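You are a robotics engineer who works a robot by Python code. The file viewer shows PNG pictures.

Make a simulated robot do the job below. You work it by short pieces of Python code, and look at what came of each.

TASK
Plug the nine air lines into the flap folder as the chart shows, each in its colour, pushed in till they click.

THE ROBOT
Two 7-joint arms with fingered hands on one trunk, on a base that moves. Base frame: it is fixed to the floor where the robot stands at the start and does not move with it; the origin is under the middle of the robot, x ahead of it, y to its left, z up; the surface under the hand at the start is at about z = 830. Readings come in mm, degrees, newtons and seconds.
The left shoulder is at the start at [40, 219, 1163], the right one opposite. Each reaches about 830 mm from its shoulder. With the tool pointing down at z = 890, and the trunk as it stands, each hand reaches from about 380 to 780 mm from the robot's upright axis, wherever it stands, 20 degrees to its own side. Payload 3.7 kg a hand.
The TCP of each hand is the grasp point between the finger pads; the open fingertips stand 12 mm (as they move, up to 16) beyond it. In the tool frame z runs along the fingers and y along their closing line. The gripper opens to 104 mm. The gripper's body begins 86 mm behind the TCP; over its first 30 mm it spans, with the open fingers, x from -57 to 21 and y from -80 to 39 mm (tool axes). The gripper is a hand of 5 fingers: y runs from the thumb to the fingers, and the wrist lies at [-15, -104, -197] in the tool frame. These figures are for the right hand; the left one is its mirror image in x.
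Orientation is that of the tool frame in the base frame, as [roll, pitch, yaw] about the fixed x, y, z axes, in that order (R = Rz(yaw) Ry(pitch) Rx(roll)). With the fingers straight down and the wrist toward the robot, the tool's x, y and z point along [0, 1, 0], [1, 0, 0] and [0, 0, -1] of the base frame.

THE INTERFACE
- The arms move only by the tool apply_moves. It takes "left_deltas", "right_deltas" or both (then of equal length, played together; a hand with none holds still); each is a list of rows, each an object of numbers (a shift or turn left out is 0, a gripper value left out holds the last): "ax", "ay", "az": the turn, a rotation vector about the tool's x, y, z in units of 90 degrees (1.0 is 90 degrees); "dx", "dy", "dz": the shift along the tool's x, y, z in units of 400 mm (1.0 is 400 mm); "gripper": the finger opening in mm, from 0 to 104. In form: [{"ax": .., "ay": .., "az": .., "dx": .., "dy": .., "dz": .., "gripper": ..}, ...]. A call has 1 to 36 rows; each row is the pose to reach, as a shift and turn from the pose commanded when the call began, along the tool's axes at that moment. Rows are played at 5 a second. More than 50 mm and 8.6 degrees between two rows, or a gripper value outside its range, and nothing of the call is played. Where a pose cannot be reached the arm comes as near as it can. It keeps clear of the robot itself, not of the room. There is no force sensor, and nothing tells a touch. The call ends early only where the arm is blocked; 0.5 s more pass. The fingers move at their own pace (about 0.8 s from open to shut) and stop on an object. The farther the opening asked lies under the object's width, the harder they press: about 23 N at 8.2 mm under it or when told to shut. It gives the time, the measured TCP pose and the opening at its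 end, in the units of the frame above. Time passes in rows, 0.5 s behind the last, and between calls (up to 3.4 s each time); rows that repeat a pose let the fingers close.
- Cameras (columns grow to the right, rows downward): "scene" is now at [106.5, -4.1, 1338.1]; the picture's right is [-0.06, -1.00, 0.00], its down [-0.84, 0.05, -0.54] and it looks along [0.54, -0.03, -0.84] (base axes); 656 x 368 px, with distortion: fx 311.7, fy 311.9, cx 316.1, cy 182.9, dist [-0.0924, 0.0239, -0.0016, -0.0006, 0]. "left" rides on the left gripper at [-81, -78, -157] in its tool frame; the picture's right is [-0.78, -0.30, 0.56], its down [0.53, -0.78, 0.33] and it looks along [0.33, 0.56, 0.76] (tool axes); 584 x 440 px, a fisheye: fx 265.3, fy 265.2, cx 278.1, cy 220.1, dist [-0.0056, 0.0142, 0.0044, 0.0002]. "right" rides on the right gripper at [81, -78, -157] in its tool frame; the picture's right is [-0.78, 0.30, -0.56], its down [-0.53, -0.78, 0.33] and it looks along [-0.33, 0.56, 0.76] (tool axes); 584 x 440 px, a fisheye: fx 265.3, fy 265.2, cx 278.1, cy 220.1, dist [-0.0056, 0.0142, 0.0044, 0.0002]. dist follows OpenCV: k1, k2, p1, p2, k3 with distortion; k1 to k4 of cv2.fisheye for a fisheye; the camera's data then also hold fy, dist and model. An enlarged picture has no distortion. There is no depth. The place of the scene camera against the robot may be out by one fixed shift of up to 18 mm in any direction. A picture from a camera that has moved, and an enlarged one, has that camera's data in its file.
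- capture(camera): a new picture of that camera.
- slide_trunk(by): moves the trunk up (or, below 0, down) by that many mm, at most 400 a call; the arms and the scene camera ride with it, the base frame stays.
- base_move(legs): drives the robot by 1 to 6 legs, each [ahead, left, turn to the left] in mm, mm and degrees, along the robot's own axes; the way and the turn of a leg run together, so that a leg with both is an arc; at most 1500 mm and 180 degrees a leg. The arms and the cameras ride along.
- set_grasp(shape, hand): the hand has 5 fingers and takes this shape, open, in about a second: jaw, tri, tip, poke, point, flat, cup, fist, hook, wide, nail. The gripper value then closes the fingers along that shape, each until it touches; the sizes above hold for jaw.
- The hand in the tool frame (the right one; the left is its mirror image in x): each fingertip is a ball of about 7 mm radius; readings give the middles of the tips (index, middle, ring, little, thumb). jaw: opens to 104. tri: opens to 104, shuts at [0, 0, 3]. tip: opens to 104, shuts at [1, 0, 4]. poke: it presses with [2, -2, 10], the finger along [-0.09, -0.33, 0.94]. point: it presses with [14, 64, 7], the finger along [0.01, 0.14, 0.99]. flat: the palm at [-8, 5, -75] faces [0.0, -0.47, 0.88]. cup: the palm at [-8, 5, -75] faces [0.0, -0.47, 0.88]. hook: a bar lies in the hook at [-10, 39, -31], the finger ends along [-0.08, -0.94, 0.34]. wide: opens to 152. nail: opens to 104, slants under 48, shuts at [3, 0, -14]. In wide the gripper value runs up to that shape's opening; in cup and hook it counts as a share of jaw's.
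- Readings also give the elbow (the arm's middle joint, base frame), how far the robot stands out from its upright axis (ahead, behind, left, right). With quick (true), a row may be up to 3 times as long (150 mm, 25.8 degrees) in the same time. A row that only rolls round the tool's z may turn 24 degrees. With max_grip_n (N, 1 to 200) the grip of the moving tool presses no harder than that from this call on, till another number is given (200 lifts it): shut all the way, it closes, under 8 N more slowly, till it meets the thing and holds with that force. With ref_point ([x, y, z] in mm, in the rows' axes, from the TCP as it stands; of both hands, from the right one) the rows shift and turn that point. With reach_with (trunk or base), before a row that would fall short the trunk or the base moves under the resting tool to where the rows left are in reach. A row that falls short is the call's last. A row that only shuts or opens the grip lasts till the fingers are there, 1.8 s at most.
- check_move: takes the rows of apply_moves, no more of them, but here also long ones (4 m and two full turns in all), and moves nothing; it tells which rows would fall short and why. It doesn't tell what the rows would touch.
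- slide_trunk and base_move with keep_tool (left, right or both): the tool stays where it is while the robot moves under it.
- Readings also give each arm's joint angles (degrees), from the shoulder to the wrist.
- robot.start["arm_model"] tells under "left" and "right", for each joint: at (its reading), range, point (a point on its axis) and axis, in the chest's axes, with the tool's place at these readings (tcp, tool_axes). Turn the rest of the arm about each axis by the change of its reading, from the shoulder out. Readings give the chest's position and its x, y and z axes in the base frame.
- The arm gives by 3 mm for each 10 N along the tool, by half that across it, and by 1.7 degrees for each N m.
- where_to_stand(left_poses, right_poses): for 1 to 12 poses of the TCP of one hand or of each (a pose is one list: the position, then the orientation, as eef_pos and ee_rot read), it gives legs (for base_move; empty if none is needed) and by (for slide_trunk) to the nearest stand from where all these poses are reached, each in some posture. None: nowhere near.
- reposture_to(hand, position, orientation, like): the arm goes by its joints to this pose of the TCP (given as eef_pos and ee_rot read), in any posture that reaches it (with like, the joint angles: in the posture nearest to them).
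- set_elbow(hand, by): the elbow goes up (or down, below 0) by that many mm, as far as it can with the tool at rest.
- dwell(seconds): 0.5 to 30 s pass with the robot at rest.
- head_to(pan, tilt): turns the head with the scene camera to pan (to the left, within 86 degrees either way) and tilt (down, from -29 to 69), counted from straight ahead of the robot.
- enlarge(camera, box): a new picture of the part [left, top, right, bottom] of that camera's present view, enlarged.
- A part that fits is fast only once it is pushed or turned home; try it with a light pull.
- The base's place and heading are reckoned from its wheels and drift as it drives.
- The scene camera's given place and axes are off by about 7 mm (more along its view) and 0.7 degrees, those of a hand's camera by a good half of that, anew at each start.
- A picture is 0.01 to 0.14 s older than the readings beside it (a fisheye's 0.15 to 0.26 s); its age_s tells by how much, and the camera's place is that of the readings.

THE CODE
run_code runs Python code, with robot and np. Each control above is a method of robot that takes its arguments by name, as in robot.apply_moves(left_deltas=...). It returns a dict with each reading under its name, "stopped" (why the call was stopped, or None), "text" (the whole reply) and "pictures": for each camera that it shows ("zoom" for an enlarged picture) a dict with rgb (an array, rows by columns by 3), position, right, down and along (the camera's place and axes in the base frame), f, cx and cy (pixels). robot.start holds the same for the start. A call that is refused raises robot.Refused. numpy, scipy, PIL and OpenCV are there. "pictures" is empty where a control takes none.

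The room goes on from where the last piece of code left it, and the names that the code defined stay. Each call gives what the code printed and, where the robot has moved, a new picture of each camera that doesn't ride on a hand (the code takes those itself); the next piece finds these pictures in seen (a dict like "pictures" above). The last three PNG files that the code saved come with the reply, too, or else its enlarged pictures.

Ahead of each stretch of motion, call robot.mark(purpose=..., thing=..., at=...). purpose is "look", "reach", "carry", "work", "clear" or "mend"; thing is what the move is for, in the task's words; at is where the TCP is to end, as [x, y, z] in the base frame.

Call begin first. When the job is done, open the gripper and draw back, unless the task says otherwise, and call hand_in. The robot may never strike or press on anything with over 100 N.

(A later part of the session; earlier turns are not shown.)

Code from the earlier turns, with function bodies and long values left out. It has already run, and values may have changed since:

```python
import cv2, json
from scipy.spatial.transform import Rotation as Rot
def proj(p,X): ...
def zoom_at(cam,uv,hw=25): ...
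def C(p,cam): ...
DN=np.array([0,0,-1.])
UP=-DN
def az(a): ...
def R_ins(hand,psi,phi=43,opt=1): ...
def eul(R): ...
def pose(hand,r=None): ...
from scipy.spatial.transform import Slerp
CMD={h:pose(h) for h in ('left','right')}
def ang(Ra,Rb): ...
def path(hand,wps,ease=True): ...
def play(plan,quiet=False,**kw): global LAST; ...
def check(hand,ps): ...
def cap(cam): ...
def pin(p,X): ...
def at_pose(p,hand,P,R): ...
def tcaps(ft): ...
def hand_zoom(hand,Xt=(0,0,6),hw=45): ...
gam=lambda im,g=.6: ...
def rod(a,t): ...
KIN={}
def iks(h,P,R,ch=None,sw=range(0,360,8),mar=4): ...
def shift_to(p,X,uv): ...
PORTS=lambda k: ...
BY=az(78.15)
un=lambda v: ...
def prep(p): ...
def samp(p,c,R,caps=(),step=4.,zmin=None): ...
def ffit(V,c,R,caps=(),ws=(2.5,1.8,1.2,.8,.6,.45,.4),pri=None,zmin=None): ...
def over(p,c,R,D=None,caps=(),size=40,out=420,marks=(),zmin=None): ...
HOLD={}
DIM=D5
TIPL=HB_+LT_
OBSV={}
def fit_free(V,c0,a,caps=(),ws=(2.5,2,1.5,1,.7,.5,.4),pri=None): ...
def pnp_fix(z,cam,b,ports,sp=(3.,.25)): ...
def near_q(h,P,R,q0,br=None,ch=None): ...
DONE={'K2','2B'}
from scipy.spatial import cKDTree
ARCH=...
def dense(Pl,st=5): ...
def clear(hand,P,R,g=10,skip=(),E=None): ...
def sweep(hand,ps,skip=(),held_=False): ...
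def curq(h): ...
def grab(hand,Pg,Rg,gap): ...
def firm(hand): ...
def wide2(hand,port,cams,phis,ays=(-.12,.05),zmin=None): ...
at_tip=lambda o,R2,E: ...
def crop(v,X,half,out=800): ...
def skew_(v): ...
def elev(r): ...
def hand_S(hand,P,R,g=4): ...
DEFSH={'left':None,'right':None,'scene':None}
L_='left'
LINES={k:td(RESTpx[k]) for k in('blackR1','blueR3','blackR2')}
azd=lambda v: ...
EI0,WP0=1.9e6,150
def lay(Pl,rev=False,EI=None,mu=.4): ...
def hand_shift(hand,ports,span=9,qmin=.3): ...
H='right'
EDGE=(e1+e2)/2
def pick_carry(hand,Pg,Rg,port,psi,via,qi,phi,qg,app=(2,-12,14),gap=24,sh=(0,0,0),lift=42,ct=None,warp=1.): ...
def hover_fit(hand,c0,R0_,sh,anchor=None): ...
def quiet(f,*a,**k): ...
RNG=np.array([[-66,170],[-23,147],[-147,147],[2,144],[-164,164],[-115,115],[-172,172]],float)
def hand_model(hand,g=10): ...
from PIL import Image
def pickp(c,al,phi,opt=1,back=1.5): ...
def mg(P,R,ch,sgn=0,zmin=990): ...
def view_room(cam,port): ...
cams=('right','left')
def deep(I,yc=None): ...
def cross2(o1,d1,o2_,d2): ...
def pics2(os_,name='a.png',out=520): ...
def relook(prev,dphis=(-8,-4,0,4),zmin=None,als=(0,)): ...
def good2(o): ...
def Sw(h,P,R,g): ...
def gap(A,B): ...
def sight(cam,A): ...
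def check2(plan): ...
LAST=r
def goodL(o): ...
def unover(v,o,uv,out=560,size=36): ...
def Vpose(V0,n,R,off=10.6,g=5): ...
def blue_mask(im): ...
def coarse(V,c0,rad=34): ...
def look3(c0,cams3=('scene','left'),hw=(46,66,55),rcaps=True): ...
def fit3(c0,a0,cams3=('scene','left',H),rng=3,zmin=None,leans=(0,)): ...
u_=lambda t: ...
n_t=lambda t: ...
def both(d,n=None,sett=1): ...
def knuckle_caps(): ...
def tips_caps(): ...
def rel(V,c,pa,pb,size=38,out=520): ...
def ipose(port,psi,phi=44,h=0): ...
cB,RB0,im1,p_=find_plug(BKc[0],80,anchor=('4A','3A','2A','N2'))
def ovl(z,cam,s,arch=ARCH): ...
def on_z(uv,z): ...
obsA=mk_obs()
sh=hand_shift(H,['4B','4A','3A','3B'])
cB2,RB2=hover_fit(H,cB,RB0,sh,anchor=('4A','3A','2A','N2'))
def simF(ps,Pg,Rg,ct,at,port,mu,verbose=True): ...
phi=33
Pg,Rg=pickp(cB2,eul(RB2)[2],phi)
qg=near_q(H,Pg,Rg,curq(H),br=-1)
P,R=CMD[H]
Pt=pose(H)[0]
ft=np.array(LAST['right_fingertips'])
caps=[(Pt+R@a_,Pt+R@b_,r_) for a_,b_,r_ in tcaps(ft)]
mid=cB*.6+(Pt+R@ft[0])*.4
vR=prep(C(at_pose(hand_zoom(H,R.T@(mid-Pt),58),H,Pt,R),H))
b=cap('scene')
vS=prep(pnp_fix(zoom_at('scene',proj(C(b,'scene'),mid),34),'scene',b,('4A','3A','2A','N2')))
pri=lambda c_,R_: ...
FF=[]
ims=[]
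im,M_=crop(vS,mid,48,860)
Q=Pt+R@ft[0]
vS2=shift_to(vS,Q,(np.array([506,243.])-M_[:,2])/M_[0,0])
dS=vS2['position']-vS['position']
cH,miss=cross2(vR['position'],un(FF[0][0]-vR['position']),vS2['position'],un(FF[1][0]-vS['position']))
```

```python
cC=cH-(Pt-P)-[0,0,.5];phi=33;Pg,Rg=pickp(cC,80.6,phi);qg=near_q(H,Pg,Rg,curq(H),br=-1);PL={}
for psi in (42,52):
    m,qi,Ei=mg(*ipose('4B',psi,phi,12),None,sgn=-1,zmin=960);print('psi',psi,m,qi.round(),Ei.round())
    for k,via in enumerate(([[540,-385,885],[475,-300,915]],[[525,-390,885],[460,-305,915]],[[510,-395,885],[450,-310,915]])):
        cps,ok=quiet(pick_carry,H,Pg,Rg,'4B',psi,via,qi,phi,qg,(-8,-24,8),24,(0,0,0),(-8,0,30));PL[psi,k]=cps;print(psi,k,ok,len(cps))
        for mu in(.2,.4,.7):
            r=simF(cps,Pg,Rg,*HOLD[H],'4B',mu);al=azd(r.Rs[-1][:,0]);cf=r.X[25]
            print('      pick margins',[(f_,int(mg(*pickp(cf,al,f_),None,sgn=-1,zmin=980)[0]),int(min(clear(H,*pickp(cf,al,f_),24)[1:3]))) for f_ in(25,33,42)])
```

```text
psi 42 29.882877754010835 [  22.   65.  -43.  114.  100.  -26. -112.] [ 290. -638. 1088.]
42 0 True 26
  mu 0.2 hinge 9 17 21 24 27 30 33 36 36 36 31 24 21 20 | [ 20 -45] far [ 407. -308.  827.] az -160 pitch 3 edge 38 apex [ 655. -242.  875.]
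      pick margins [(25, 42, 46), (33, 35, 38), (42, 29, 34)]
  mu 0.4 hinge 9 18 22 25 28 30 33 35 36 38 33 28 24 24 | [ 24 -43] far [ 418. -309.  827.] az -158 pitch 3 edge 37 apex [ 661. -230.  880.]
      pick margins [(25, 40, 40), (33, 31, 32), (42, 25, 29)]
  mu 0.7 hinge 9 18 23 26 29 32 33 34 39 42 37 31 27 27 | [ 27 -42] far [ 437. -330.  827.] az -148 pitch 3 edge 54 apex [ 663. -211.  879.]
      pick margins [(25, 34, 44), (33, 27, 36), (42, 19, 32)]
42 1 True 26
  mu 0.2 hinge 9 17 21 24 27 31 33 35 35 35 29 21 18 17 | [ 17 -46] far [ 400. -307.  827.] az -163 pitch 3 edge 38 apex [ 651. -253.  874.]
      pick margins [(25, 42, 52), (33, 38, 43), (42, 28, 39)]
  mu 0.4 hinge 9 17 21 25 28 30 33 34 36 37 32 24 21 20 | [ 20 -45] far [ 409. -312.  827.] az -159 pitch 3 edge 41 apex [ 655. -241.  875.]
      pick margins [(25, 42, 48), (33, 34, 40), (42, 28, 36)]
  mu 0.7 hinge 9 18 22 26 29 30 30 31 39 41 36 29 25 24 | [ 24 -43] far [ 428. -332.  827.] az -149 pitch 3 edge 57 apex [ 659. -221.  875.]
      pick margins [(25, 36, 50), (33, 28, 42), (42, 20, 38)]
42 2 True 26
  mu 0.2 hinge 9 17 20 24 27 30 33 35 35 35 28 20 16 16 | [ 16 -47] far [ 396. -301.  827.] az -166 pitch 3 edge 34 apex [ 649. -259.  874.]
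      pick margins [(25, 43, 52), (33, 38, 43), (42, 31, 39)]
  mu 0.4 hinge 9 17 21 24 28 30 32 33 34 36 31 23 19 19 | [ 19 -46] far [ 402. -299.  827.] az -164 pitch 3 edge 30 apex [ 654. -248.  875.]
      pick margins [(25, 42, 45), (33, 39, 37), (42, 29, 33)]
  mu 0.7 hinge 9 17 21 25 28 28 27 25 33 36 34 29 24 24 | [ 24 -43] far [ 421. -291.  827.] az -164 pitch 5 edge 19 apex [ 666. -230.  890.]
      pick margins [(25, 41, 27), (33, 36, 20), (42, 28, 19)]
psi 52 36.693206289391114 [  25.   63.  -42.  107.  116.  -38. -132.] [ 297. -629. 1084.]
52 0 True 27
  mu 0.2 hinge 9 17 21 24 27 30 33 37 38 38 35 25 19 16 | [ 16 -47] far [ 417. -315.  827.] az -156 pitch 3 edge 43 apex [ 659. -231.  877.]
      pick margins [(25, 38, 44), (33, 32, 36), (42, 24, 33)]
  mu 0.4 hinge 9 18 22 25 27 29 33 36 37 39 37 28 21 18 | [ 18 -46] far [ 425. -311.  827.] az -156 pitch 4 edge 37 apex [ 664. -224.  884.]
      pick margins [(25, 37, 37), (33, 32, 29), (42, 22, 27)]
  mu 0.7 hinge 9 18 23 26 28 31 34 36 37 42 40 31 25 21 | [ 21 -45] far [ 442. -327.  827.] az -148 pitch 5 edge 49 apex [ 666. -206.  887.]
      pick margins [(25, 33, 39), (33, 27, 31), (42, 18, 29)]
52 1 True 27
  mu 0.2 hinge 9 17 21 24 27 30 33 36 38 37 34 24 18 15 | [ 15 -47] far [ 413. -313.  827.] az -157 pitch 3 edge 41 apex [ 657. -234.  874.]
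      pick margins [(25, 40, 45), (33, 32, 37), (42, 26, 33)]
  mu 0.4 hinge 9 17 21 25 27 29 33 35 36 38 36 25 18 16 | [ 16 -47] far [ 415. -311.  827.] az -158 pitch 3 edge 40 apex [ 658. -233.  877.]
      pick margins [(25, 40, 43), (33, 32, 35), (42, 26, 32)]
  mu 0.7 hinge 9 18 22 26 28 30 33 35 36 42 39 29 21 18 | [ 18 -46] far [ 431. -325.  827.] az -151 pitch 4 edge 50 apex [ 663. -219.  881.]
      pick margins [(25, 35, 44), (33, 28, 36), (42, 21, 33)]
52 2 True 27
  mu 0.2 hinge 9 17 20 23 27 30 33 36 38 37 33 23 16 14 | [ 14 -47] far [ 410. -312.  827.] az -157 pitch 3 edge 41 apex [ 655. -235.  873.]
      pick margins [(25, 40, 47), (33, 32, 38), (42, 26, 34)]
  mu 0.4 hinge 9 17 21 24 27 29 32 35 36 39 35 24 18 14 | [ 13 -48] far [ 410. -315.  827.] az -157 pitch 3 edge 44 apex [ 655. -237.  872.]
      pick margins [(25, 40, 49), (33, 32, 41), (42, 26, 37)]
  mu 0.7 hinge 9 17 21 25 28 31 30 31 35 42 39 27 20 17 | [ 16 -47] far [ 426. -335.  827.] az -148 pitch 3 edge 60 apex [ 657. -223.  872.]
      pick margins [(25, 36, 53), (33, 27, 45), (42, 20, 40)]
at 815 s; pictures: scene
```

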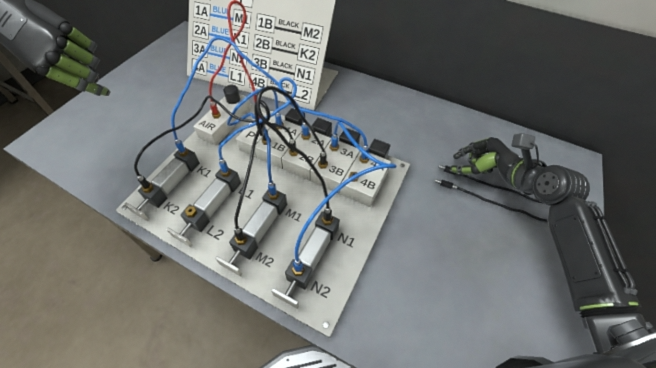

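```python
phi=36;psi=52;Pg,Rg=pickp(cC,80.6,phi);qg=near_q(H,Pg,Rg,curq(H),br=-1);m,qi,Ei=mg(*ipose('4B',psi,phi,12),None,sgn=-1,zmin=960)
cps,ok=pick_carry(H,Pg,Rg,'4B',psi,[[535,-387,885],[470,-302,915]],qi,phi,qg,(-8,-24,8),24,(1.3,-1.3,.6),(-8,0,30))
OB=cKDTree(np.vstack([dense(v,4) for v in ARCH.values()]));OP=cKDTree(np.vstack([PORTS(k)+np.array([[0,0,z_] for z_ in range(0,37,4)]) for k in DONE]))
def occ(cam,Xp,S,lo=.03,hi=.97):
    L=Xp+(cam-Xp)*np.linspace(lo,hi,120)[:,None];return (np.linalg.norm(L[:,None]-S[None,:,:3],axis=2)-S[None,:,3]).min()
SR4=Sw(H,*cps[-1][:2],12);SR2=Sw(H,*ipose('L2',22,33,12),12);X4=PORTS('4B');X2=PORTS('L2')
good=[]
for azc in range(110,186,3):
    for el in range(8,34,3):
        for dist in (330,400,470,540):
            cam=X4+dist*(az(azc)*np.cos(np.radians(el))+UP*np.sin(np.radians(el)));vr=view_room(cam,'4B')
            if vr>3: good.append((azc,el,dist,vr,min(occ(cam,X4+[0,0,z_],SR4) for z_ in(0,12,22)),view_room(cam,'L2'),min(occ(cam,X2+[0,0,z_],SR2) for z_ in(0,12,22)),*cam))
good=np.array(good);g2=good[(good[:,2]==470)];print(g2[:,:7].round().astype(int).tolist())
```

```text
q [-10.  38.  19. 102.  48. -52.  40.] -> [  24.   68.  -41.  110.  118.  -38. -130.]
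27 every row is in reach
right 
hard  23 44 49 53 58 62 66 69 73 76 78 81 83 86 88 88 82 77 71 66 63 60 58 52 46 42 42
plugs 99 99 99 99 99 99 99 99 99 99 99 99 99 99 99 97 92 88 84 80 73 64 56 50 44 39 39
arch  99 99 99 99 99 99 99 99 99 99 99 99 99 99 91 79 69 61 49 33 18 4 -5 -7 -10 -11 -11
tips  99 99 99 99 99 99 99 99 99 99 99 99 99 99 99 99 93 86 78 70 64 56 49 46 42 40 40
[[110, 8, 470, 13, 28, 20, 24], [110, 11, 470, 17, 28, 29, 22], [110, 14, 470, 21, 27, 33, 20], [110, 17, 470, 17, 27, 39, 19], [110, 20, 470, 10, 26, 47, 18], [110, 32, 470, 3, 23, 76, 18], [113, 8, 470, 12, 28, 36, 21], [113, 11, 470, 12, 27, 43, 19], [113, 14, 470, 13, 27, 49, 17], [113, 17, 470, 10, 26, 53, 15], [113, 20, 470, 4, 25, 59, 14], [116, 8, 470, 4, 27, 54, 18], [116, 11, 470, 4, 27, 58, 15], [116, 14, 470, 5, 26, 65, 12], [116, 29, 470, 7, 22, 85, 12], [119, 26, 470, 7, 22, 90, 6], [122, 17, 470, 6, 24, 91, 1], [122, 20, 470, 8, 23, 94, 1], [122, 23, 470, 11, 22, 96, 0], [122, 26, 470, 4, 21, 98, 1], [125, 8, 470, 7, 25, 97, 10], [125, 11, 470, 7, 24, 97, 5], [125, 14, 470, 8, 24, 98, 0], [125, 17, 470, 13, 23, 99, -4], [125, 20, 470, 15, 22, 99, -4], [125, 23, 470, 6, 21, 99, -5], [125, 32, 470, 8, 18, 99, -5], [128, 8, 470, 16, 25, 99, 10], [128, 11, 470, 16, 24, 99, 4], [128, 14, 470, 16, 23, 99, -2], [128, 17, 470, 18, 22, 99, -7], [128, 20, 470, 8, 21, 99, -7], [128, 29, 470, 6, 18, 99, -8], [128, 32, 470, 15, 17, 99, -7], [131, 8, 470, 24, 24, 99, 10], [131, 11, 470, 24, 23, 99, 4], [131, 14, 470, 19, 22, 99, -5], [131, 17, 470, 10, 21, 99, -9], [131, 26, 470, 4, 18, 99, -10], [131, 29, 470, 13, 17, 99, -8], [131, 32, 470, 22, 16, 99, -8], [134, 8, 470, 11, 23, 99, 12], [134, 11, 470, 14, 22, 99, 6], [134, 14, 470, 9, 21, 99, -2], [134, 23, 470, 3, 18, 99, -9], [134, 26, 470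, 12, 17, 99, -9], [134, 29, 470, 21, 15, 99, -8], [134, 32, 470, 29, 14, 99, -7], [137, 20, 470, 4, 18, 99, -9], [137, 23, 470, 12, 17, 99, -9], [137, 26, 470, 20, 15, 99, -8], [137, 29, 470, 28, 14, 99, -11], [137, 32, 470, 37, 13, 99, -16], [140, 11, 470, 5, 20, 99, 13], [140, 14, 470, 6, 19, 99, 5], [140, 17, 470, 10, 18, 99, -5], [140, 20, 470, 15, 17, 99, -9], [140, 23, 470, 22, 16, 99, -8], [140, 26, 470, 29, 14, 99, -12], [140, 29, 470, 37, 13, 99, -14], [140, 32, 470, 39, 12, 99, -19], [143, 8, 470, 14, 21, 99, 18], [143, 11, 470, 17, 20, 99, 15], [143, 14, 470, 19, 18, 99, 9], [143, 17, 470, 22, 17, 99, -2], [143, 20, 470, 26, 16, 99, -8], [143, 23, 470, 32, 14, 99, -13], [143, 26, 470, 36, 13, 99, -17], [143, 29, 470, 35, 12, 99, -19], [143, 32, 470, 34, 11, 99, -12], [146, 8, 470, 27, 20, 99, 20], [146, 11, 470, 29, 19, 99, 17], [146, 14, 470, 30, 18, 99, 12], [146, 17, 470, 30, 16, 99, 1], [146, 20, 470, 30, 15, 99, -10], [146, 23, 470, 31, 13, 99, -20], [146, 26, 470, 31, 12, 99, -18], [146, 29, 470, 29, 11, 98, -13], [146, 32, 470, 28, 9, 97, -13], [149, 8, 470, 24, 19, 99, 21], [149, 11, 470, 24, 18, 99, 19], [149, 14, 470, 24, 17, 99, 14], [149, 17, 470, 24, 15, 98, 4], [149, 20, 470, 25, 14, 97, -6], [149, 23, 470, 26, 12, 96, -13], [149, 26, 470, 25, 11, 95, -12], [149, 29, 470, 24, 10, 94, -14], [149, 32, 470, 22, 8, 93, -19], [152, 8, 470, 19, 19, 97, 22], [152, 11, 470, 19, 17, 96, 21], [152, 14, 470, 19, 16, 96, 17], [152, 17, 470, 19, 14, 94, 8], [152, 20, 470, 19, 13, 93, 0], [152, 23, 470, 20, 11, 92, -7], [152, 26, 470, 19, 10, 91, -16], [152, 29, 470, 18, 8, 90, -19], [152, 32, 470, 16, 7, 89, -18], [155, 8, 470, 13, 18, 93, 23], [155, 11, 470, 13, 17, 92, 22], [155, 14, 470, 13, 15, 91, 21], [155, 17, 470, 13, 14, 90, 13], [155, 20, 470, 13,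 12, 89, 5], [155, 23, 470, 14, 10, 88, -5], [155, 26, 470, 13, 9, 87, -14], [155, 29, 470, 12, 7, 86, -16], [155, 32, 470, 10, 6, 85, -12], [158, 8, 470, 7, 18, 89, 24], [158, 11, 470, 7, 16, 88, 23], [158, 14, 470, 7, 15, 87, 21], [158, 17, 470, 7, 13, 86, 17], [158, 20, 470, 8, 11, 85, 7], [158, 23, 470, 8, 10, 84, -1], [158, 26, 470, 7, 8, 83, -8], [158, 29, 470, 6, 6, 82, -13], [158, 32, 470, 5, 5, 82, -17], [170, 23, 470, 7, 7, 67, 11], [170, 26, 470, 9, 5, 66, 0], [170, 29, 470, 9, 3, 66, -10], [170, 32, 470, 5, 1, 66, -20], [173, 8, 470, 7, 16, 68, 9], [173, 11, 470, 7, 14, 67, 3], [173, 14, 470, 7, 13, 66, 1], [173, 17, 470, 7, 11, 65, 2], [173, 20, 470, 8, 9, 64, 9], [173, 23, 470, 11, 7, 63, 11], [173, 26, 470, 15, 5, 62, -1], [173, 29, 470, 16, 3, 62, -13], [173, 32, 470, 13, 1, 62, -24], [176, 8, 470, 13, 16, 63, 2], [176, 11, 470, 13, 14, 63, -5], [176, 14, 470, 13, 13, 62, -8], [176, 17, 470, 13, 11, 61, -7], [176, 20, 470, 14, 9, 59, 1], [176, 23, 470, 16, 7, 58, 7], [176, 26, 470, 19, 5, 58, -3], [176, 29, 470, 21, 3, 58, -16], [176, 32, 470, 22, 1, 58, -28], [179, 8, 470, 19, 16, 59, -2], [179, 11, 470, 19, 14, 58, -13], [179, 14, 470, 19, 13, 58, -17], [179, 17, 470, 19, 11, 56, -15], [179, 20, 470, 19, 9, 55, -4], [179, 23, 470, 21, 7, 54, -2], [179, 26, 470, 24, 5, 54, -5], [179, 29, 470, 27, 3, 54, -18], [179, 32, 470, 28, 1, 54, -31], [182, 8, 470, 25, 16, 55, -4], [182, 11, 470, 25, 15, 54, -16], [182, 14, 470, 25, 13, 53, -22], [182, 17, 470, 25, 11, 52, -17], [182, 20, 470, 25, 9, 51, -9], [182, 23, 470, 26, 7, 50, -10], [182, 26, 470, 29, 6, 50, -10], [182, 29, 470, 32, 3, 50, -17], [182, 32, 470, 34, 0, 50, -30], [185, 8, 470, 31, 17, 51, -2], [185, 11, 470, 31, 15, 50, -12], [185, 14, 470, 31, 13, 49, -14], [185, 17, 470, 31, 11, 48, -12], [185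, 20, 470, 31, 10, 47, -7], [185, 23, 470, 32, 8, 46, -7], [185, 26, 470, 33, 6, 46, -7], [185, 29, 470, 36, 2, 46, -16], [185, 32, 470, 39, -1, 46, -28]]
at 815 s; pictures: scene
```

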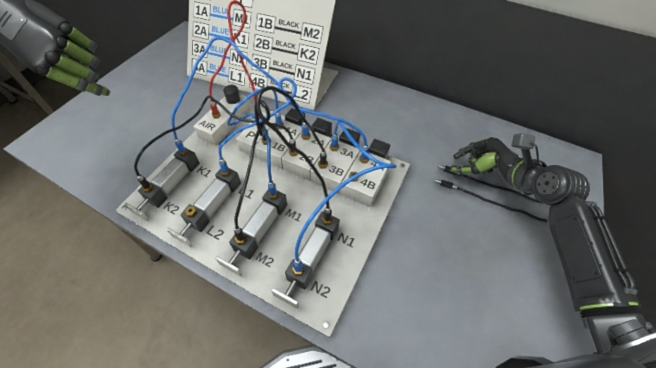

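```python
CL=np.array([-81,-78,-157.]);AXL=np.array([[-0.78,-0.30,0.56],[0.53,-0.78,0.33],[0.33,0.56,0.76]])
qL=curq(L_);SLm=hand_model(L_,30);cands=[]
for cam in (np.array([140,195,985.]),np.array([165,165,975.]),np.array([150,185,1010.])):
  for psl in range(-60,61,10):
    for pit in range(-10,71,10):
      for ro in range(-60,61,15):
        Rl=R_ins(L_,psl,pit)@rod(np.array([0,0,1.]),np.radians(ro));Pl=cam-Rl@CL
        ok_=True;mx=0
        for Xp in (X4,X2,X2+[0,0,45]):
            d=AXL@(Rl.T@un(Xp-cam));th=np.arccos(d[2]);uv=265*th*d[:2]/np.linalg.norm(d[:2]);mx=max(mx,np.degrees(th))
            if abs(uv[0])>215 or abs(uv[1])>165: ok_=False
        if not ok_: continue
        S=Sw(L_,Pl,Rl,30);S2=S[np.linalg.norm(S[:,:3]-cam,axis=1)>S[:,3]+25]
        so=min(occ(cam,Xp,S2) for Xp in (X4,X4+[0,0,60],X2,X2+[0,0,50]))
        if so<6: continue
        cl=clear(L_,Pl,Rl,30);g_=gap(S,SR2)
        if min(cl[:3])<25 or g_<45: continue
        so_=[(min((q-KIN[L_]['rg'][:,0]).min(),(KIN[L_]['rg'][:,1]-q).min()),q,E) for q,E in iks(L_,Pl,Rl,sw=range(0,360,15)) if q[5]>0 and E[2]>950]
        if not so_: continue
        m,q,E=max(so_,key=lambda s:s[0])
        if m>14: cands.append((ang(Rl,CMD[L_][1]),cam,psl,pit,ro,m,so,g_,min(cl[:3]),mx,Pl,Rl,q,E))
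cands.sort(key=lambda x:x[0]);print(len(cands))
for c_ in cands[:12]: print('%.0f'%c_[0],c_[1],c_[2:5],np.round(c_[5:10]),c_[10].round(),c_[12].round(),c_[13].round())
```

```text
15
64 [ 150.  185. 1010.] (0, 30, -30) [38. 40. 51. 57. 42.] [ 341.  158. 1026.] [ 19.  52. -19. 106. -64.  40.  72.] [-137.  229. 1035.]
68 [140. 195. 985.] (0, 20, -30) [38. 40. 48. 69. 44.] [ 325.  168. 1034.] [ 10.  52. -13. 106. -48.  39.  51.] [-161.  217. 1026.]
68 [ 150.  185. 1010.] (-10, 30, -45) [43. 40. 63. 56. 45.] [ 340.  154. 1029.] [ 19.  51. -19. 101. -50.  43.  70.] [-132.  226. 1030.]
71 [ 150.  185. 1010.] (-20, 40, -60) [48. 39. 49. 35. 36.] [339. 149. 992.] [ 22.  49. -22.  96. -54.  48.  84.] [-117.  224. 1026.]
74 [140. 195. 985.] (0, 40, -45) [45. 40. 47. 32. 41.] [333. 197. 970.] [ 14.  50. -16.  99. -65.  40.  83.] [-144.  217. 1022.]
74 [ 150.  185. 1010.] (0, 40, -45) [42. 40. 59. 36. 42.] [343. 187. 995.] [ 18.  51. -18. 102. -69.  38.  90.] [-136.  225. 1030.]
74 [140. 195. 985.] (-20, 30, -60) [51. 39. 48. 39. 39.] [ 329.  159. 1000.] [ 17.  48. -19.  93. -40.  50.  68.] [-131.  215. 1017.]
74 [ 150.  185. 1010.] (-20, 30, -60) [48. 39. 57. 51. 46.] [ 339.  149. 1025.] [ 20.  49. -21.  96. -41.  46.  72.] [-124.  222. 1025.]
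76 [140. 195. 985.] (0, 30, -45) [43. 40. 60. 48. 45.] [ 332.  197. 1004.] [ 11.  50. -13. 101. -51.  36.  67.] [-155.  215. 1021.]
78 [ 150.  185. 1010.] (-10, 50, -60) [47. 40. 51. 25. 39.] [336. 184. 959.] [ 20.  49. -20.  97. -71.  44. 102.] [-126.  223. 1026.]
79 [140. 195. 985.] (-10, 40, -60) [49. 40. 55. 30. 41.] [332. 193. 967.] [ 15.  49. -17.  95. -55.  42.  82.] [-140.  214. 1017.]
79 [ 150.  185. 1010.] (-10, 40, -60) [46. 40. 65. 31. 42.] [342. 183. 992.] [ 18.  50. -18.  98. -58.  39.  89.] [-133.  222. 1025.]
at 815 s; pictures: none, as the robot has not moved
```

```python
LO=[c_ for c_ in cands if c_[2:5]==(0,20,-30) and c_[1][2]==985][0]
robot.mark(purpose='reach',thing='black air line plug for port 4B',at=list(Pg))
ok=grab(H,Pg,Rg,24.);print(ok,pose(H)[0]-CMD[H][0])
def in_hand1(c0,R0_,size=36):
    P,R=CMD[H];ft=np.array(LAST[H+'_fingertips']);caps=[(P+R@a_,P+R@b_,r_) for a_,b_,r_ in tcaps(ft)];V=[prep(C(at_pose(hand_zoom(H,R.T@(c0-P),48),H,P,R),H))]
    d=un(c0-V[0]['position']);pri=lambda c_,R_:np.array([(c_-c0)@d/2.5])
    res=sorted([fit_free(V,c0+e,un(R0_[:,0]+R[:,1]*k),caps,ws=(2,1.3,.8,.5,.4),pri=pri) for e in np.vstack([np.zeros(3),np.eye(3)*2.5,-np.eye(3)*2.5]) for k in(0,)],key=lambda x:-x[2]);c,Rr,s_,cost=res[0]
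    I=dict(c=c,Rr=Rr,ct=R.T@(c-P),at=R.T@Rr[:,0],Pt=P,R=R,ft=ft);print(cost,eul(Rr).round(1),'at',I['at'].round(2));I['ctd']=deep(I)
    b=cap('scene');z=zoom_at('scene',proj(C(b,'scene'),c0),26)
    Image.fromarray(np.hstack([over(V[0],c,Rr,caps=caps,out=600,size=size,marks=[P+R@ft[0],P+R@ft[4]]),gam(cv2.resize(z['rgb'],(int(600*z['rgb'].shape[1]/z['rgb'].shape[0]),600),interpolation=cv2.INTER_CUBIC),.8)])).save('a.png');return I
I=in_hand1(cC+[0,0,.5],FF[0][1])
```

```text
right t 817.4 pos [ 581.1 -410.3  832.3] err [ 1.79 -0.74  1.43] rot err 0.28 gap 8.4 q [ -9.  37.  16.  96.  49. -47.  36.] elbow [172.7, -601.3, 970.7] chest z 1217.9
tips [  0.8   8.7   3.8   0.3 -14.8   3. ]
True [ 1.79 -0.74  1.43]
[(111, 164)] [-3.1  2.7 80.8] at [ 0.78 -0.    0.63]
   slid -0.6: ct [ 0.6 -3.1  4.4] beyond 0.7 along -0.6 side -0.0 z 827.7 sep 23.5
at 817 s; pictures: scene, a.png
```

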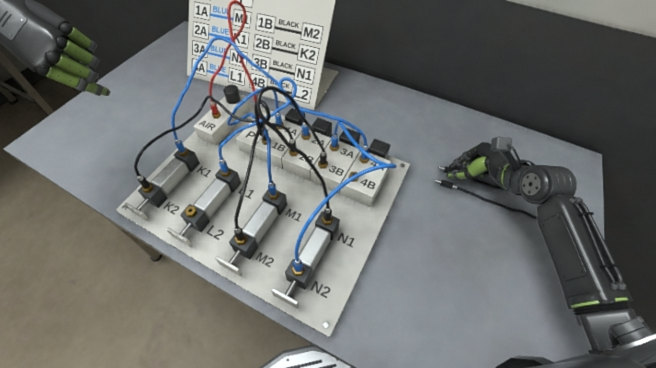

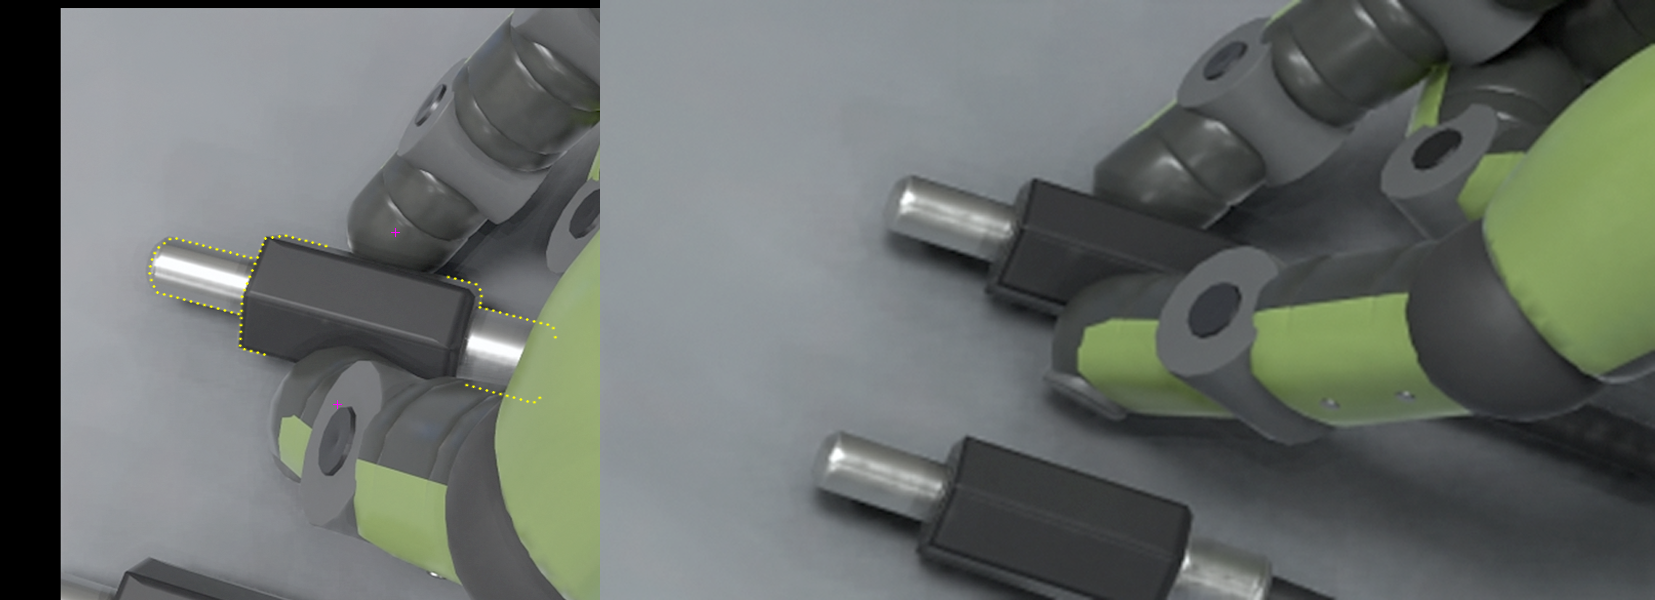

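```python
Pg,Rg=CMD[H];X=PORTS('4B')
cps,ok=pick_carry(H,Pg,Rg,'4B',psi,[[535,-387,885],[470,-302,915]],qi,phi,curq(H),(-8,-24,8),24,(1.3,-1.3,.6),(-8,0,30),ct=np.array([.6,-2.2,4.4]))
pl_=path(L_,[(LO[10],LO[11],30.,18)]);n=len(cps)-2;pl2=pl_+[pl_[-1]]*(n-len(pl_));sweep(L_,pl_);t=check2({L_:pl_});print(t,len(pl_))
if ok and 'every row' in t:
    robot.mark(purpose='carry',thing='black air line to port 4B',at=list(cps[-1][0]))
    play({H:cps[:2]},quiet=True)
    if firm(H):
        r=play({H:cps[2:],L_:pl2});OBSV['scene']=cap('scene');OBSV['left']=cap('left');print(firm(H),DEFSH)
        o=wide2(H,'4B',cams,(22,30,38))
        Image.fromarray(np.hstack([over(v,o['c'],o['Rr'],caps=o['caps'],out=640,size=36,marks=[X]) for v in o['V']])).save('a.png')
    else: print('SLIPPED')
```

```text
q [-10.  38.  19. 102.  48. -52.  40.] -> [  24.   68.  -41.  111.  118.  -38. -130.]
27 every row is in reach
right 
hard  23 44 49 53 58 62 66 69 73 76 78 81 83 86 88 88 82 77 71 67 63 60 58 52 47 42 42
plugs 99 99 99 99 99 99 99 99 99 99 99 99 99 99 99 96 92 88 84 80 73 64 57 50 45 40 40
arch  99 99 99 99 99 99 99 99 99 99 99 99 99 99 91 79 69 60 49 33 18 4 -5 -7 -11 -10 -10
tips  99 99 99 99 99 99 99 99 99 99 99 99 99 99 99 99 93 86 78 70 64 57 49 47 43 41 41
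hard  99 99 99 99 99 99 99 99 99
plugs 99 99 99 99 99 99 99 99 92
arch  99 99 99 99 98 89 81 73 68
tips  99 99 99 92 84 76 68 62 57
every row is in reach
left  9
tips [  0.8   8.7   3.8   0.3 -13.6   1.8]
right t 824.4 pos [ 466.9 -197.8  926.5] err [ 0.63 -3.08  0.57] rot err 0.31 gap 9.0 q [  10.   43.  -10.  108.   92.  -64. -120.] elbow [249.3, -579.7, 992.1] chest z 1217.7
left t 824.4 pos [ 323.7  166.4 1036.4] err [-1.16 -1.55  2.53] rot err 0.38 gap 28.7 q [ 16.  62. -26. 107. -30.  31.  37.] elbow [-166.2, 247.2, 1071.8] chest z 1217.7
tips [  0.8   8.7   3.8   1.8 -13.9   2.4]
True {'left': None, 'right': None, 'scene': None}
t 824.4 tip [-5.3 -7.  13.6] uv -3.7 -7.9 tilt 19.5 phi 16.6 axis [-0.23 -0.24 -0.94] ct [ 2.6 -2.3  3.3] [(63, 189), (45, 94)] [0.61 0.76] [ 3.5 -0.2  1.6] [  0.8   8.7   3.8   1.8 -13.9   2.4]
at 825 s; pictures: scene, a.png
```

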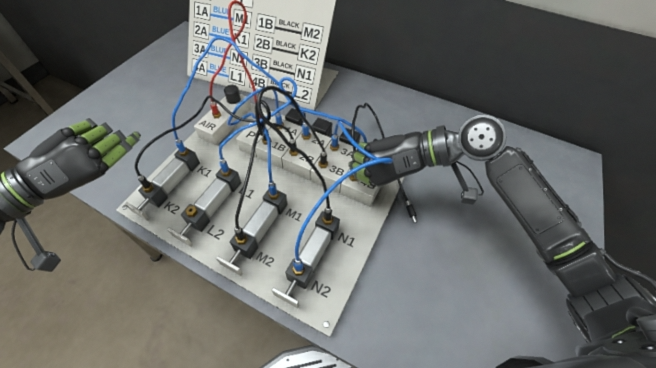

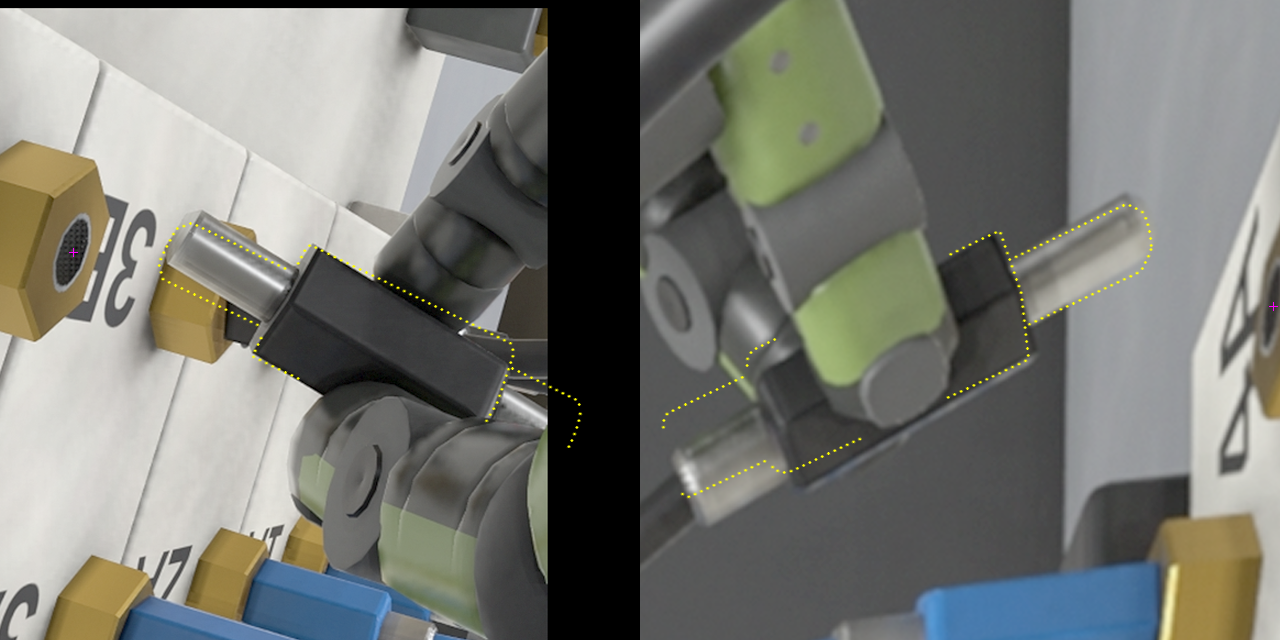

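```python
o=relook(o,dphis=(-12,-8,-4,0));pics2([o],'a.png',out=600)
b=cap('scene');z=zoom_at('scene',proj(C(b,'scene'),np.array([520,-230,900.])),100);Image.fromarray(gam(cv2.resize(z['rgb'],None,fx=2,fy=2,interpolation=cv2.INTER_CUBIC),.8)).save('b.png')
bl=cap('left');z=zoom_at('left',proj(C(bl,'left'),np.array([520,-200,930.])),70);Image.fromarray(gam(cv2.resize(z['rgb'],None,fx=1.6,fy=1.6,interpolation=cv2.INTER_CUBIC),.7)).save('c.png');print(LAST['time'])
```

```text
tip [-9.8 -9.4 15.7] miss 0.4 tilt 31.9 phi 4.9 axis [-0.42 -0.33 -0.85] ct [ 2.3 -2.8  3.6] [(136, 177), (48, 61)] [0.63 0.76] [ 3.2 -0.3  1.2] [  0.8   8.7   3.8   1.8 -13.9   2.4]
824.4
at 830 s; pictures: a.png, b.png, c.png
```

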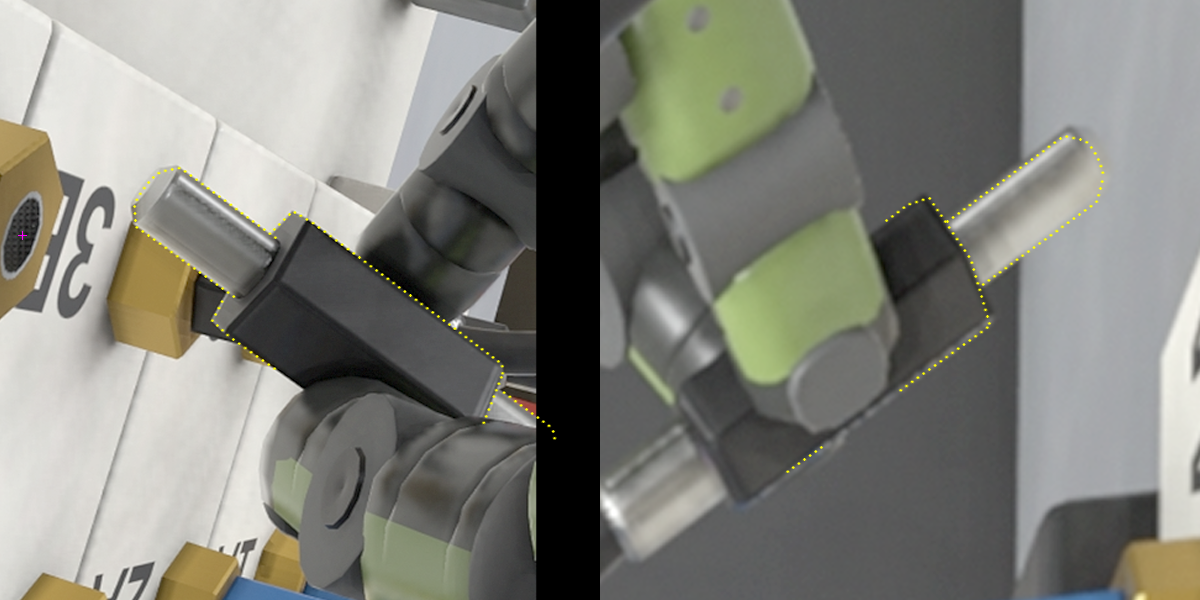

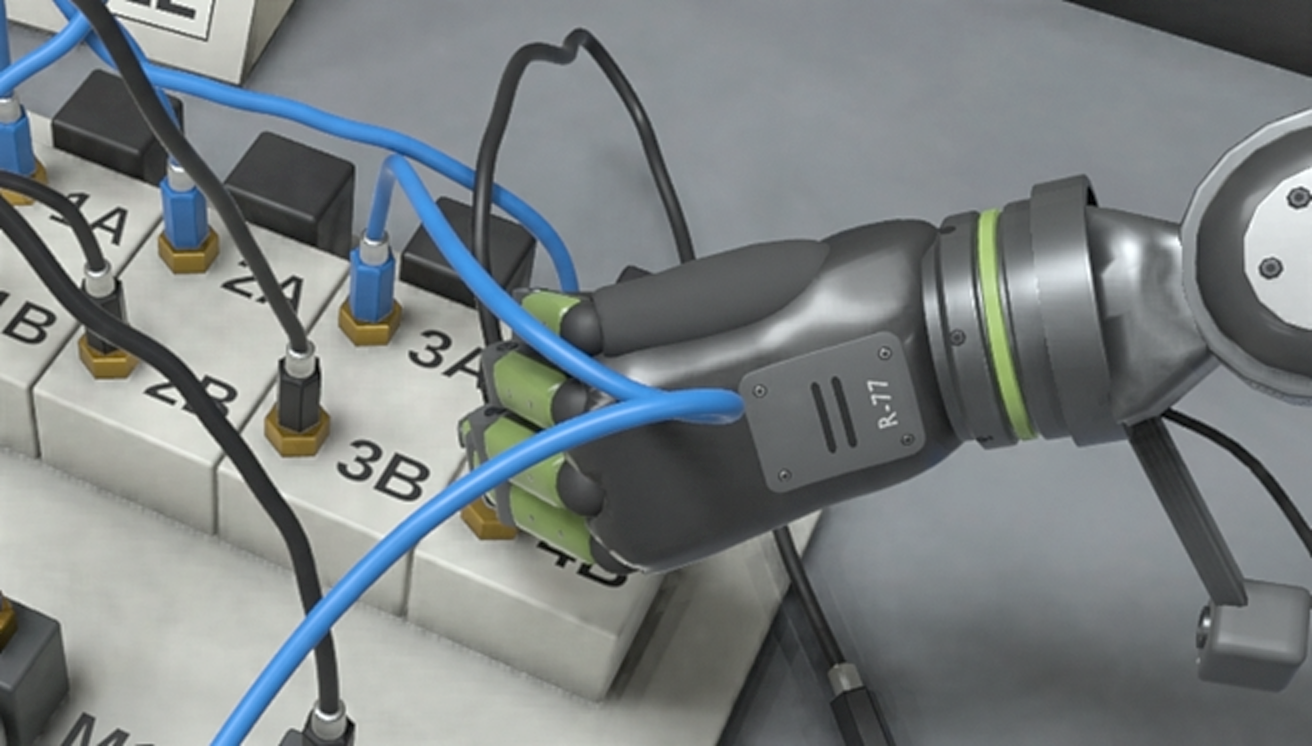

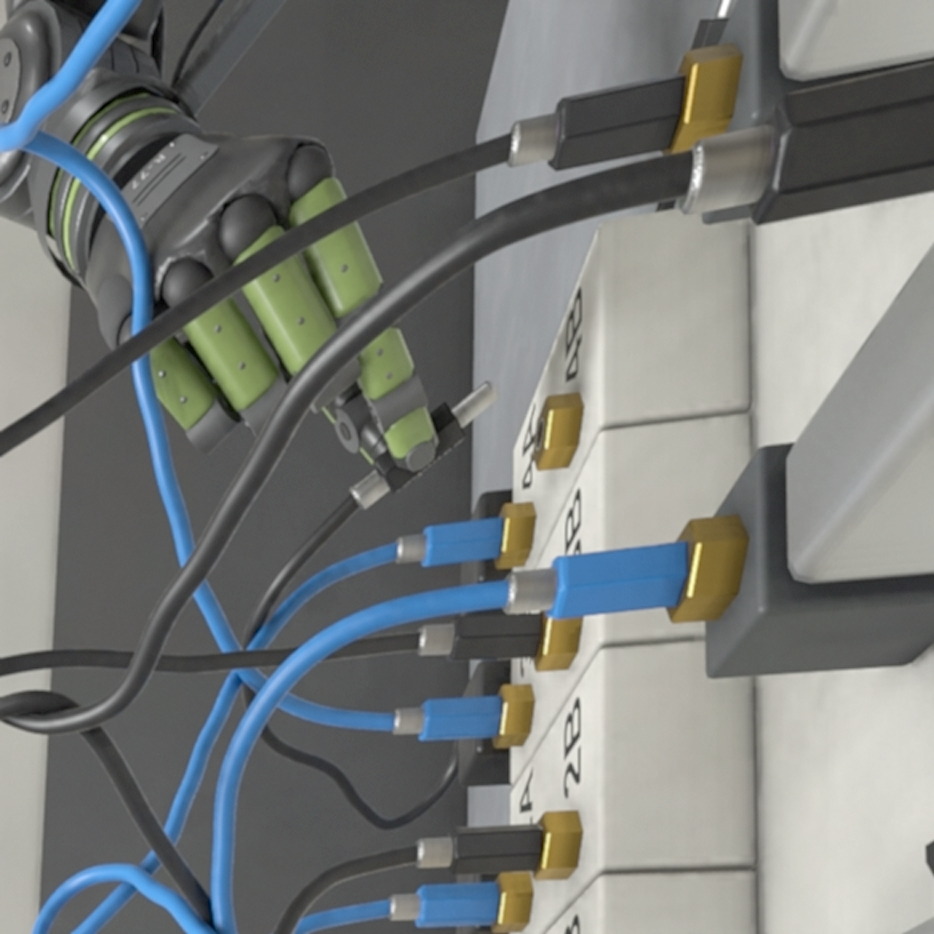

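```python
o=relook(o,dphis=(-4,0,4));pics2([o],'a.png',out=600)
P,R=CMD[H];a=o['Rr'][:,0];w=np.cross(a,DN);th=np.degrees(np.arcsin(np.linalg.norm(w)));w=un(w);print(th,w,R[:,1])
for d in (0,10,16,20,23,26,29):
    R2=rod(w,np.radians(d))@R;P2,_,_=at_tip(o,R2,np.array([0,0,-4.6]));m,q,E=mg(P2,R2,None,sgn=-1,zmin=900)
    near=near_q(H,P2,R2,curq(H));print(d,'pitch %.0f'%np.degrees(np.arcsin(-R2[2,2])),np.round(clear(H,P2+o['sh'],R2,9)),int(m),q.round(),E.round(),'near',near.round())
print(RNG.T,DIM)
```

```text
tip [-10.8 -10.4  16.3] miss 0.1 tilt 35.1 phi 1.6 axis [-0.45 -0.36 -0.82] ct [ 2.6 -2.6  3.6] [(140, 176), (45, 59)] [0.63 0.75] [ 3.2 -0.3  1.2] [  0.8   8.7   3.8   1.8 -13.9   2.4]
35.083296076824475 [ 0.63 -0.77  0.  ] [-0.79  0.62  0.  ]
0 pitch 36 [21. 20. -3. 15.] 41 [  30.   60.  -48.  103.  115.  -39. -130.] [ 309. -611. 1077.] near [  12.   39.  -12.  103.   91.  -64. -123.]
10 pitch 26 [21. 25. 13.  0.] 36 [   4.   34.   -4.  105.   91.  -63. -135.] [ 215. -554.  955.] near [   6.   43.  -13.  105.   98.  -53. -136.]
16 pitch 20 [21. 28. 24.  0.] 28 [   1.   26.    3.  105.   89.  -67. -143.] [ 186. -530.  934.] near [   2.   43.  -12.  105.  102.  -49. -145.]
20 pitch 16 [21. 31. 31.  0.] 22 [  -1.   26.    4.  105.   91.  -65. -149.] [ 177. -533.  933.] near [   0.   42.  -11.  105.  106.  -47. -153.]
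23 pitch 13 [21. 32. 36.  0.] 18 [  -1.   18.   10.  104.   88.  -72. -154.] [ 158. -501.  917.] near [  -1.   42.  -11.  104.  109.  -46. -158.]
26 pitch 11 [20. 34. 39.  0.] 19 [  64.   68. -109.  104. -144.  -29.  116.] [ 339. -616. 1153.] near [  -3.   39.   -8.  104.  109.  -48. -163.]
29 pitch 8 [12. 35. 41.  0.] 22 [  62.   67. -108.  103. -142.  -31.  111.] [ 337. -616. 1148.] near [  -5.   36.   -5.  103.  109.  -50. -167.]
[[ -66.  -23. -147.    2. -164. -115. -172.]
 [ 170.  147.  147.  144.  164.  115.  172.]] {'hb': np.float64(12.894064688050564), 'rb': np.float64(7.719388602947557), 'lt': np.float64(13.99835476585064), 'rt': np.float64(3.4776576102637664), 'lf': np.float64(9.902158596594271), 'rf': np.float64(4.593516115110464), 'ch': np.float64(0.8769098489340629)}
at 834 s; pictures: a.png
```

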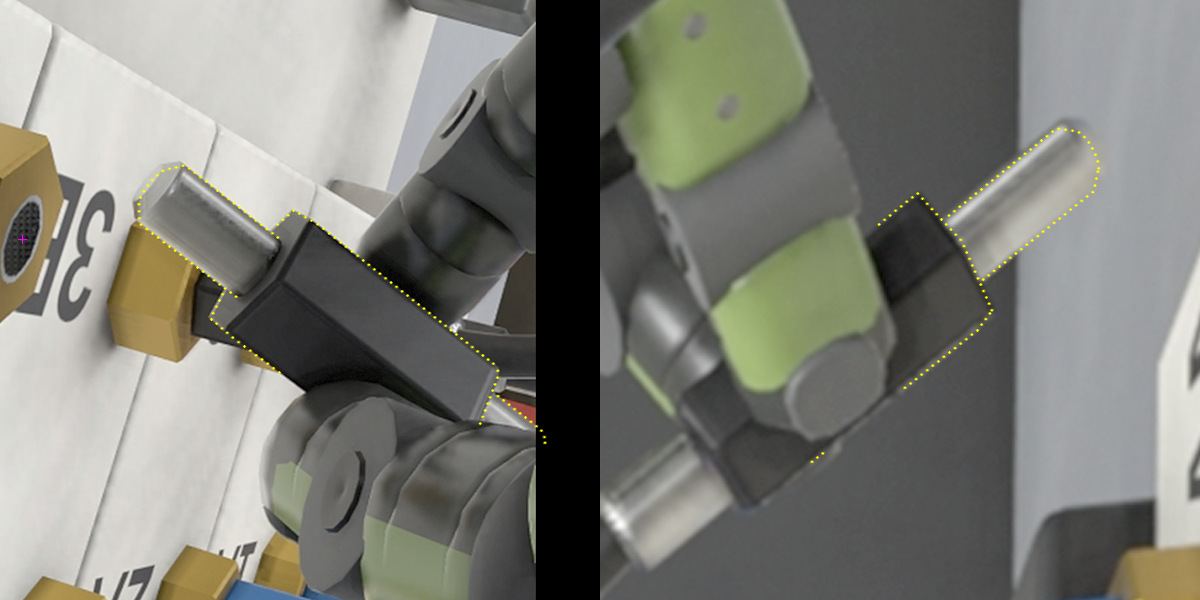

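```python
o=relook(o,dphis=(-4,-2,0))
def ldir(o): return un(-o['Rr'][:,0]*[1,1,0])
P,R=CMD[H];l=ldir(o);P1=at_tip(o,R,-.8*l+[0,0,4.5])[0]
robot.mark(purpose='carry',thing='black air line plug into the mouth of port 4B',at=list(P1-[0,0,7]))
play({H:[(P*.45+P1*.55+[0,0,2],R,0),(P1,R,0),(P1,R,0)]});o1=relook(o,dphis=(-4,-2,0,2));o=o1
if good2(o) and np.linalg.norm(o['tip'][:2])<5:
    l=ldir(o);ps=[at_tip(o,R,-k*l+[0,0,z_]) for k,z_ in((.8,3),(.8,.8),(.9,-1.2),(1.2,-2.8))]
    play({H:ps});o=relook(o,dphis=(-4,0,4),zmin=X[2]);pics2([o1,o],'a.png',out=520)
else: pics2([o],'a.png')
```

```text
tip [-11.5 -11.1  15.5] miss 0.3 tilt 36.1 phi 0.5 axis [-0.45 -0.38 -0.81] ct [ 3.7 -2.4  3.8] [(137, 178), (46, 61)] [0.63 0.76] [ 3.2 -0.3  1.2] [  0.8   8.7   3.8   1.8 -13.9   2.4]
right t 838.2 pos [ 478.8 -185.4  915.3] err [ 1.61 -1.25  0.41] rot err 0.31 gap 9.0 q [  12.   41.  -12.  104.   92.  -64. -121.] elbow [258.0, -564.8, 983.9] chest z 1217.7
tip [0.6 2.  3.8] miss 0.7 tilt 32.0 phi 4.9 axis [-0.42 -0.32 -0.85] ct [ 3.2 -2.5  4.5] [(131, 180), (51, 60)] [0.58 0.74] [ 3.  -0.   1.5] [  0.8   8.7   3.8   1.8 -13.9   2.4]
right t 839.8 pos [ 478.2 -187.6  909.8] err [ 2.57 -0.76  1.46] rot err 0.37 gap 9.0 q [  11.   41.  -12.  104.   92.  -64. -123.] elbow [251.5, -567.2, 983.1] chest z 1217.7
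tip [-0.5 -0.7 -1.9] miss 0.1 tilt 30.0 phi 6.9 axis [-0.4  -0.3  -0.87] ct [ 3.5 -2.9  3.7] [(115, 157), (41, 47)] [0.46 0.64] [3.1 0.2 2.6] [  0.8   8.7   3.8   1.1 -13.3   2.1]
at 840 s; pictures: scene, a.png
```

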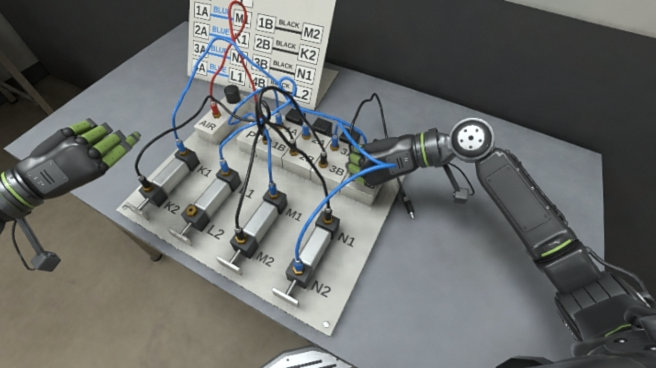

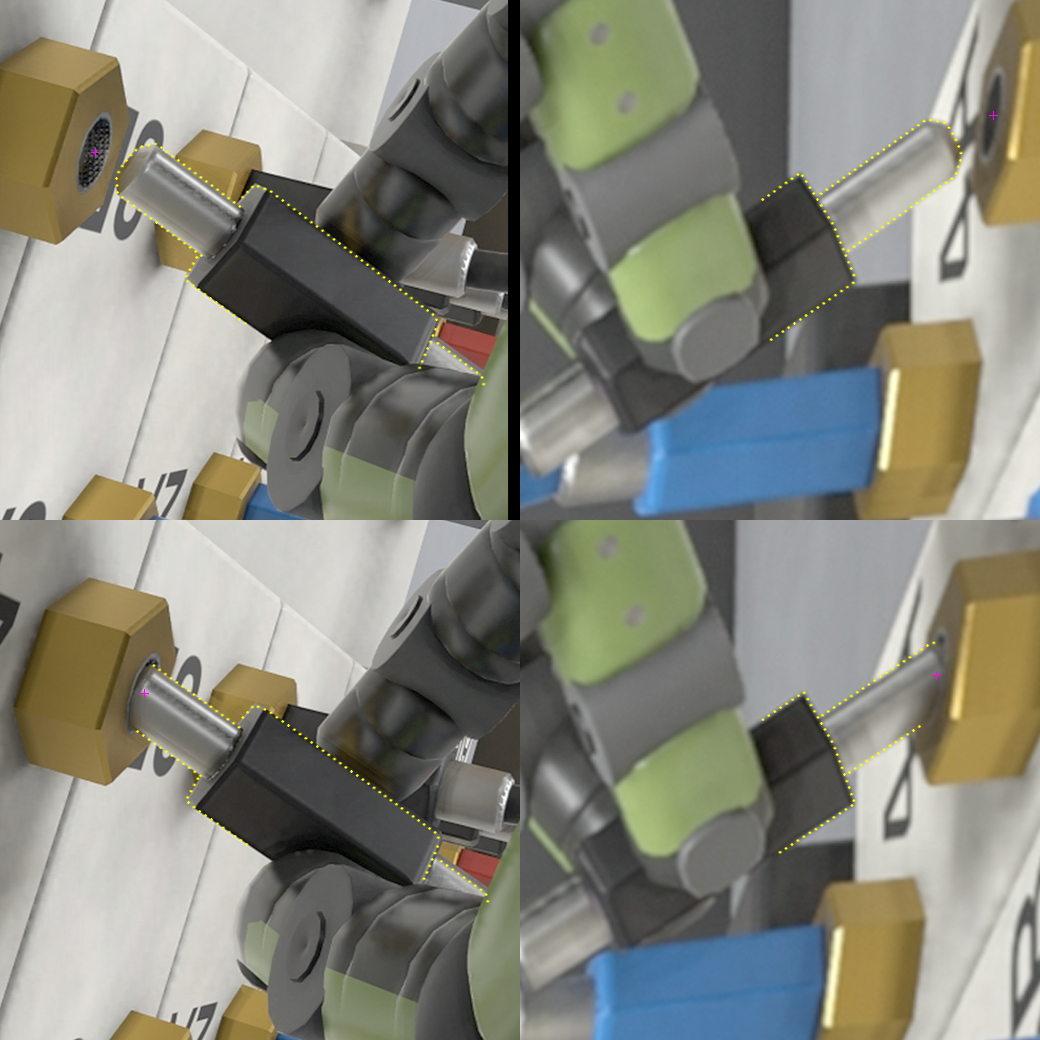

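```python
o=relook(o,dphis=(-4,0,4),zmin=X[2]);o1=o
if o['tip'][2]<-.8 and np.linalg.norm(o['tip'][:2])<2.6:
    P,R=CMD[H];a=o['Rr'][:,0];w=np.cross(a,DN);th=np.degrees(np.arcsin(np.linalg.norm(w)));w=un(w);nt=o['ct']+TIPL*o['at'];N=P+R@nt;l=ldir(o);ps=[]
    for d,dz,dl in ((4,-.7,0),(10,-1.5,.2),(16,-2.4,.3),(20.5,-3.3,.3),(23,-3.9,.2)):
        R2=rod(w,np.radians(d))@R;ps.append((N+[0,0,dz]+l*dl-R2@nt,R2,0))
    t=check(H,ps);print(th,t)
    if 'every row' in t:
        robot.mark(purpose='work',thing='black air line plug into port 4B',at=list(ps[-1][0]))
        play({H:ps});o=relook(o,dphis=(-8,-4,0,4),zmin=X[2])
pics2([o1,o],'a.png',out=520)
```

```text
tip [-0.4 -0.9 -1.9] miss 0.1 tilt 30.2 phi 6.6 axis [-0.4  -0.31 -0.86] ct [ 2.5 -2.7  3.5] [(110, 157), (38, 46)] [0.48 0.66] [ 3.  -0.   1.7] [  0.8   8.7   3.8   1.1 -13.3   2.1]
30.193610214817493 every row is in reach
right 
right t 844.4 pos [ 469.3 -194.3  908.4] err [ 2.7  -0.5   1.61] rot err 0.59 gap 7.5 q [  -3.   34.   -2.  105.  100.  -55. -155.] elbow [185.2, -566.3, 952.6] chest z 1220.0
tip [-0.1  0.  -3.1] miss 0.0 tilt 9.3 phi 5.3 axis [-0.15 -0.07 -0.99] ct [ 1.9 -2.   4.7] [(102, 148), (42, 48)] [0.38 0.71] [ 4.1 -1.   4. ] [  0.8   8.7   3.8   1.2 -13.5   3.7]
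at 844 s; pictures: scene, a.png
```

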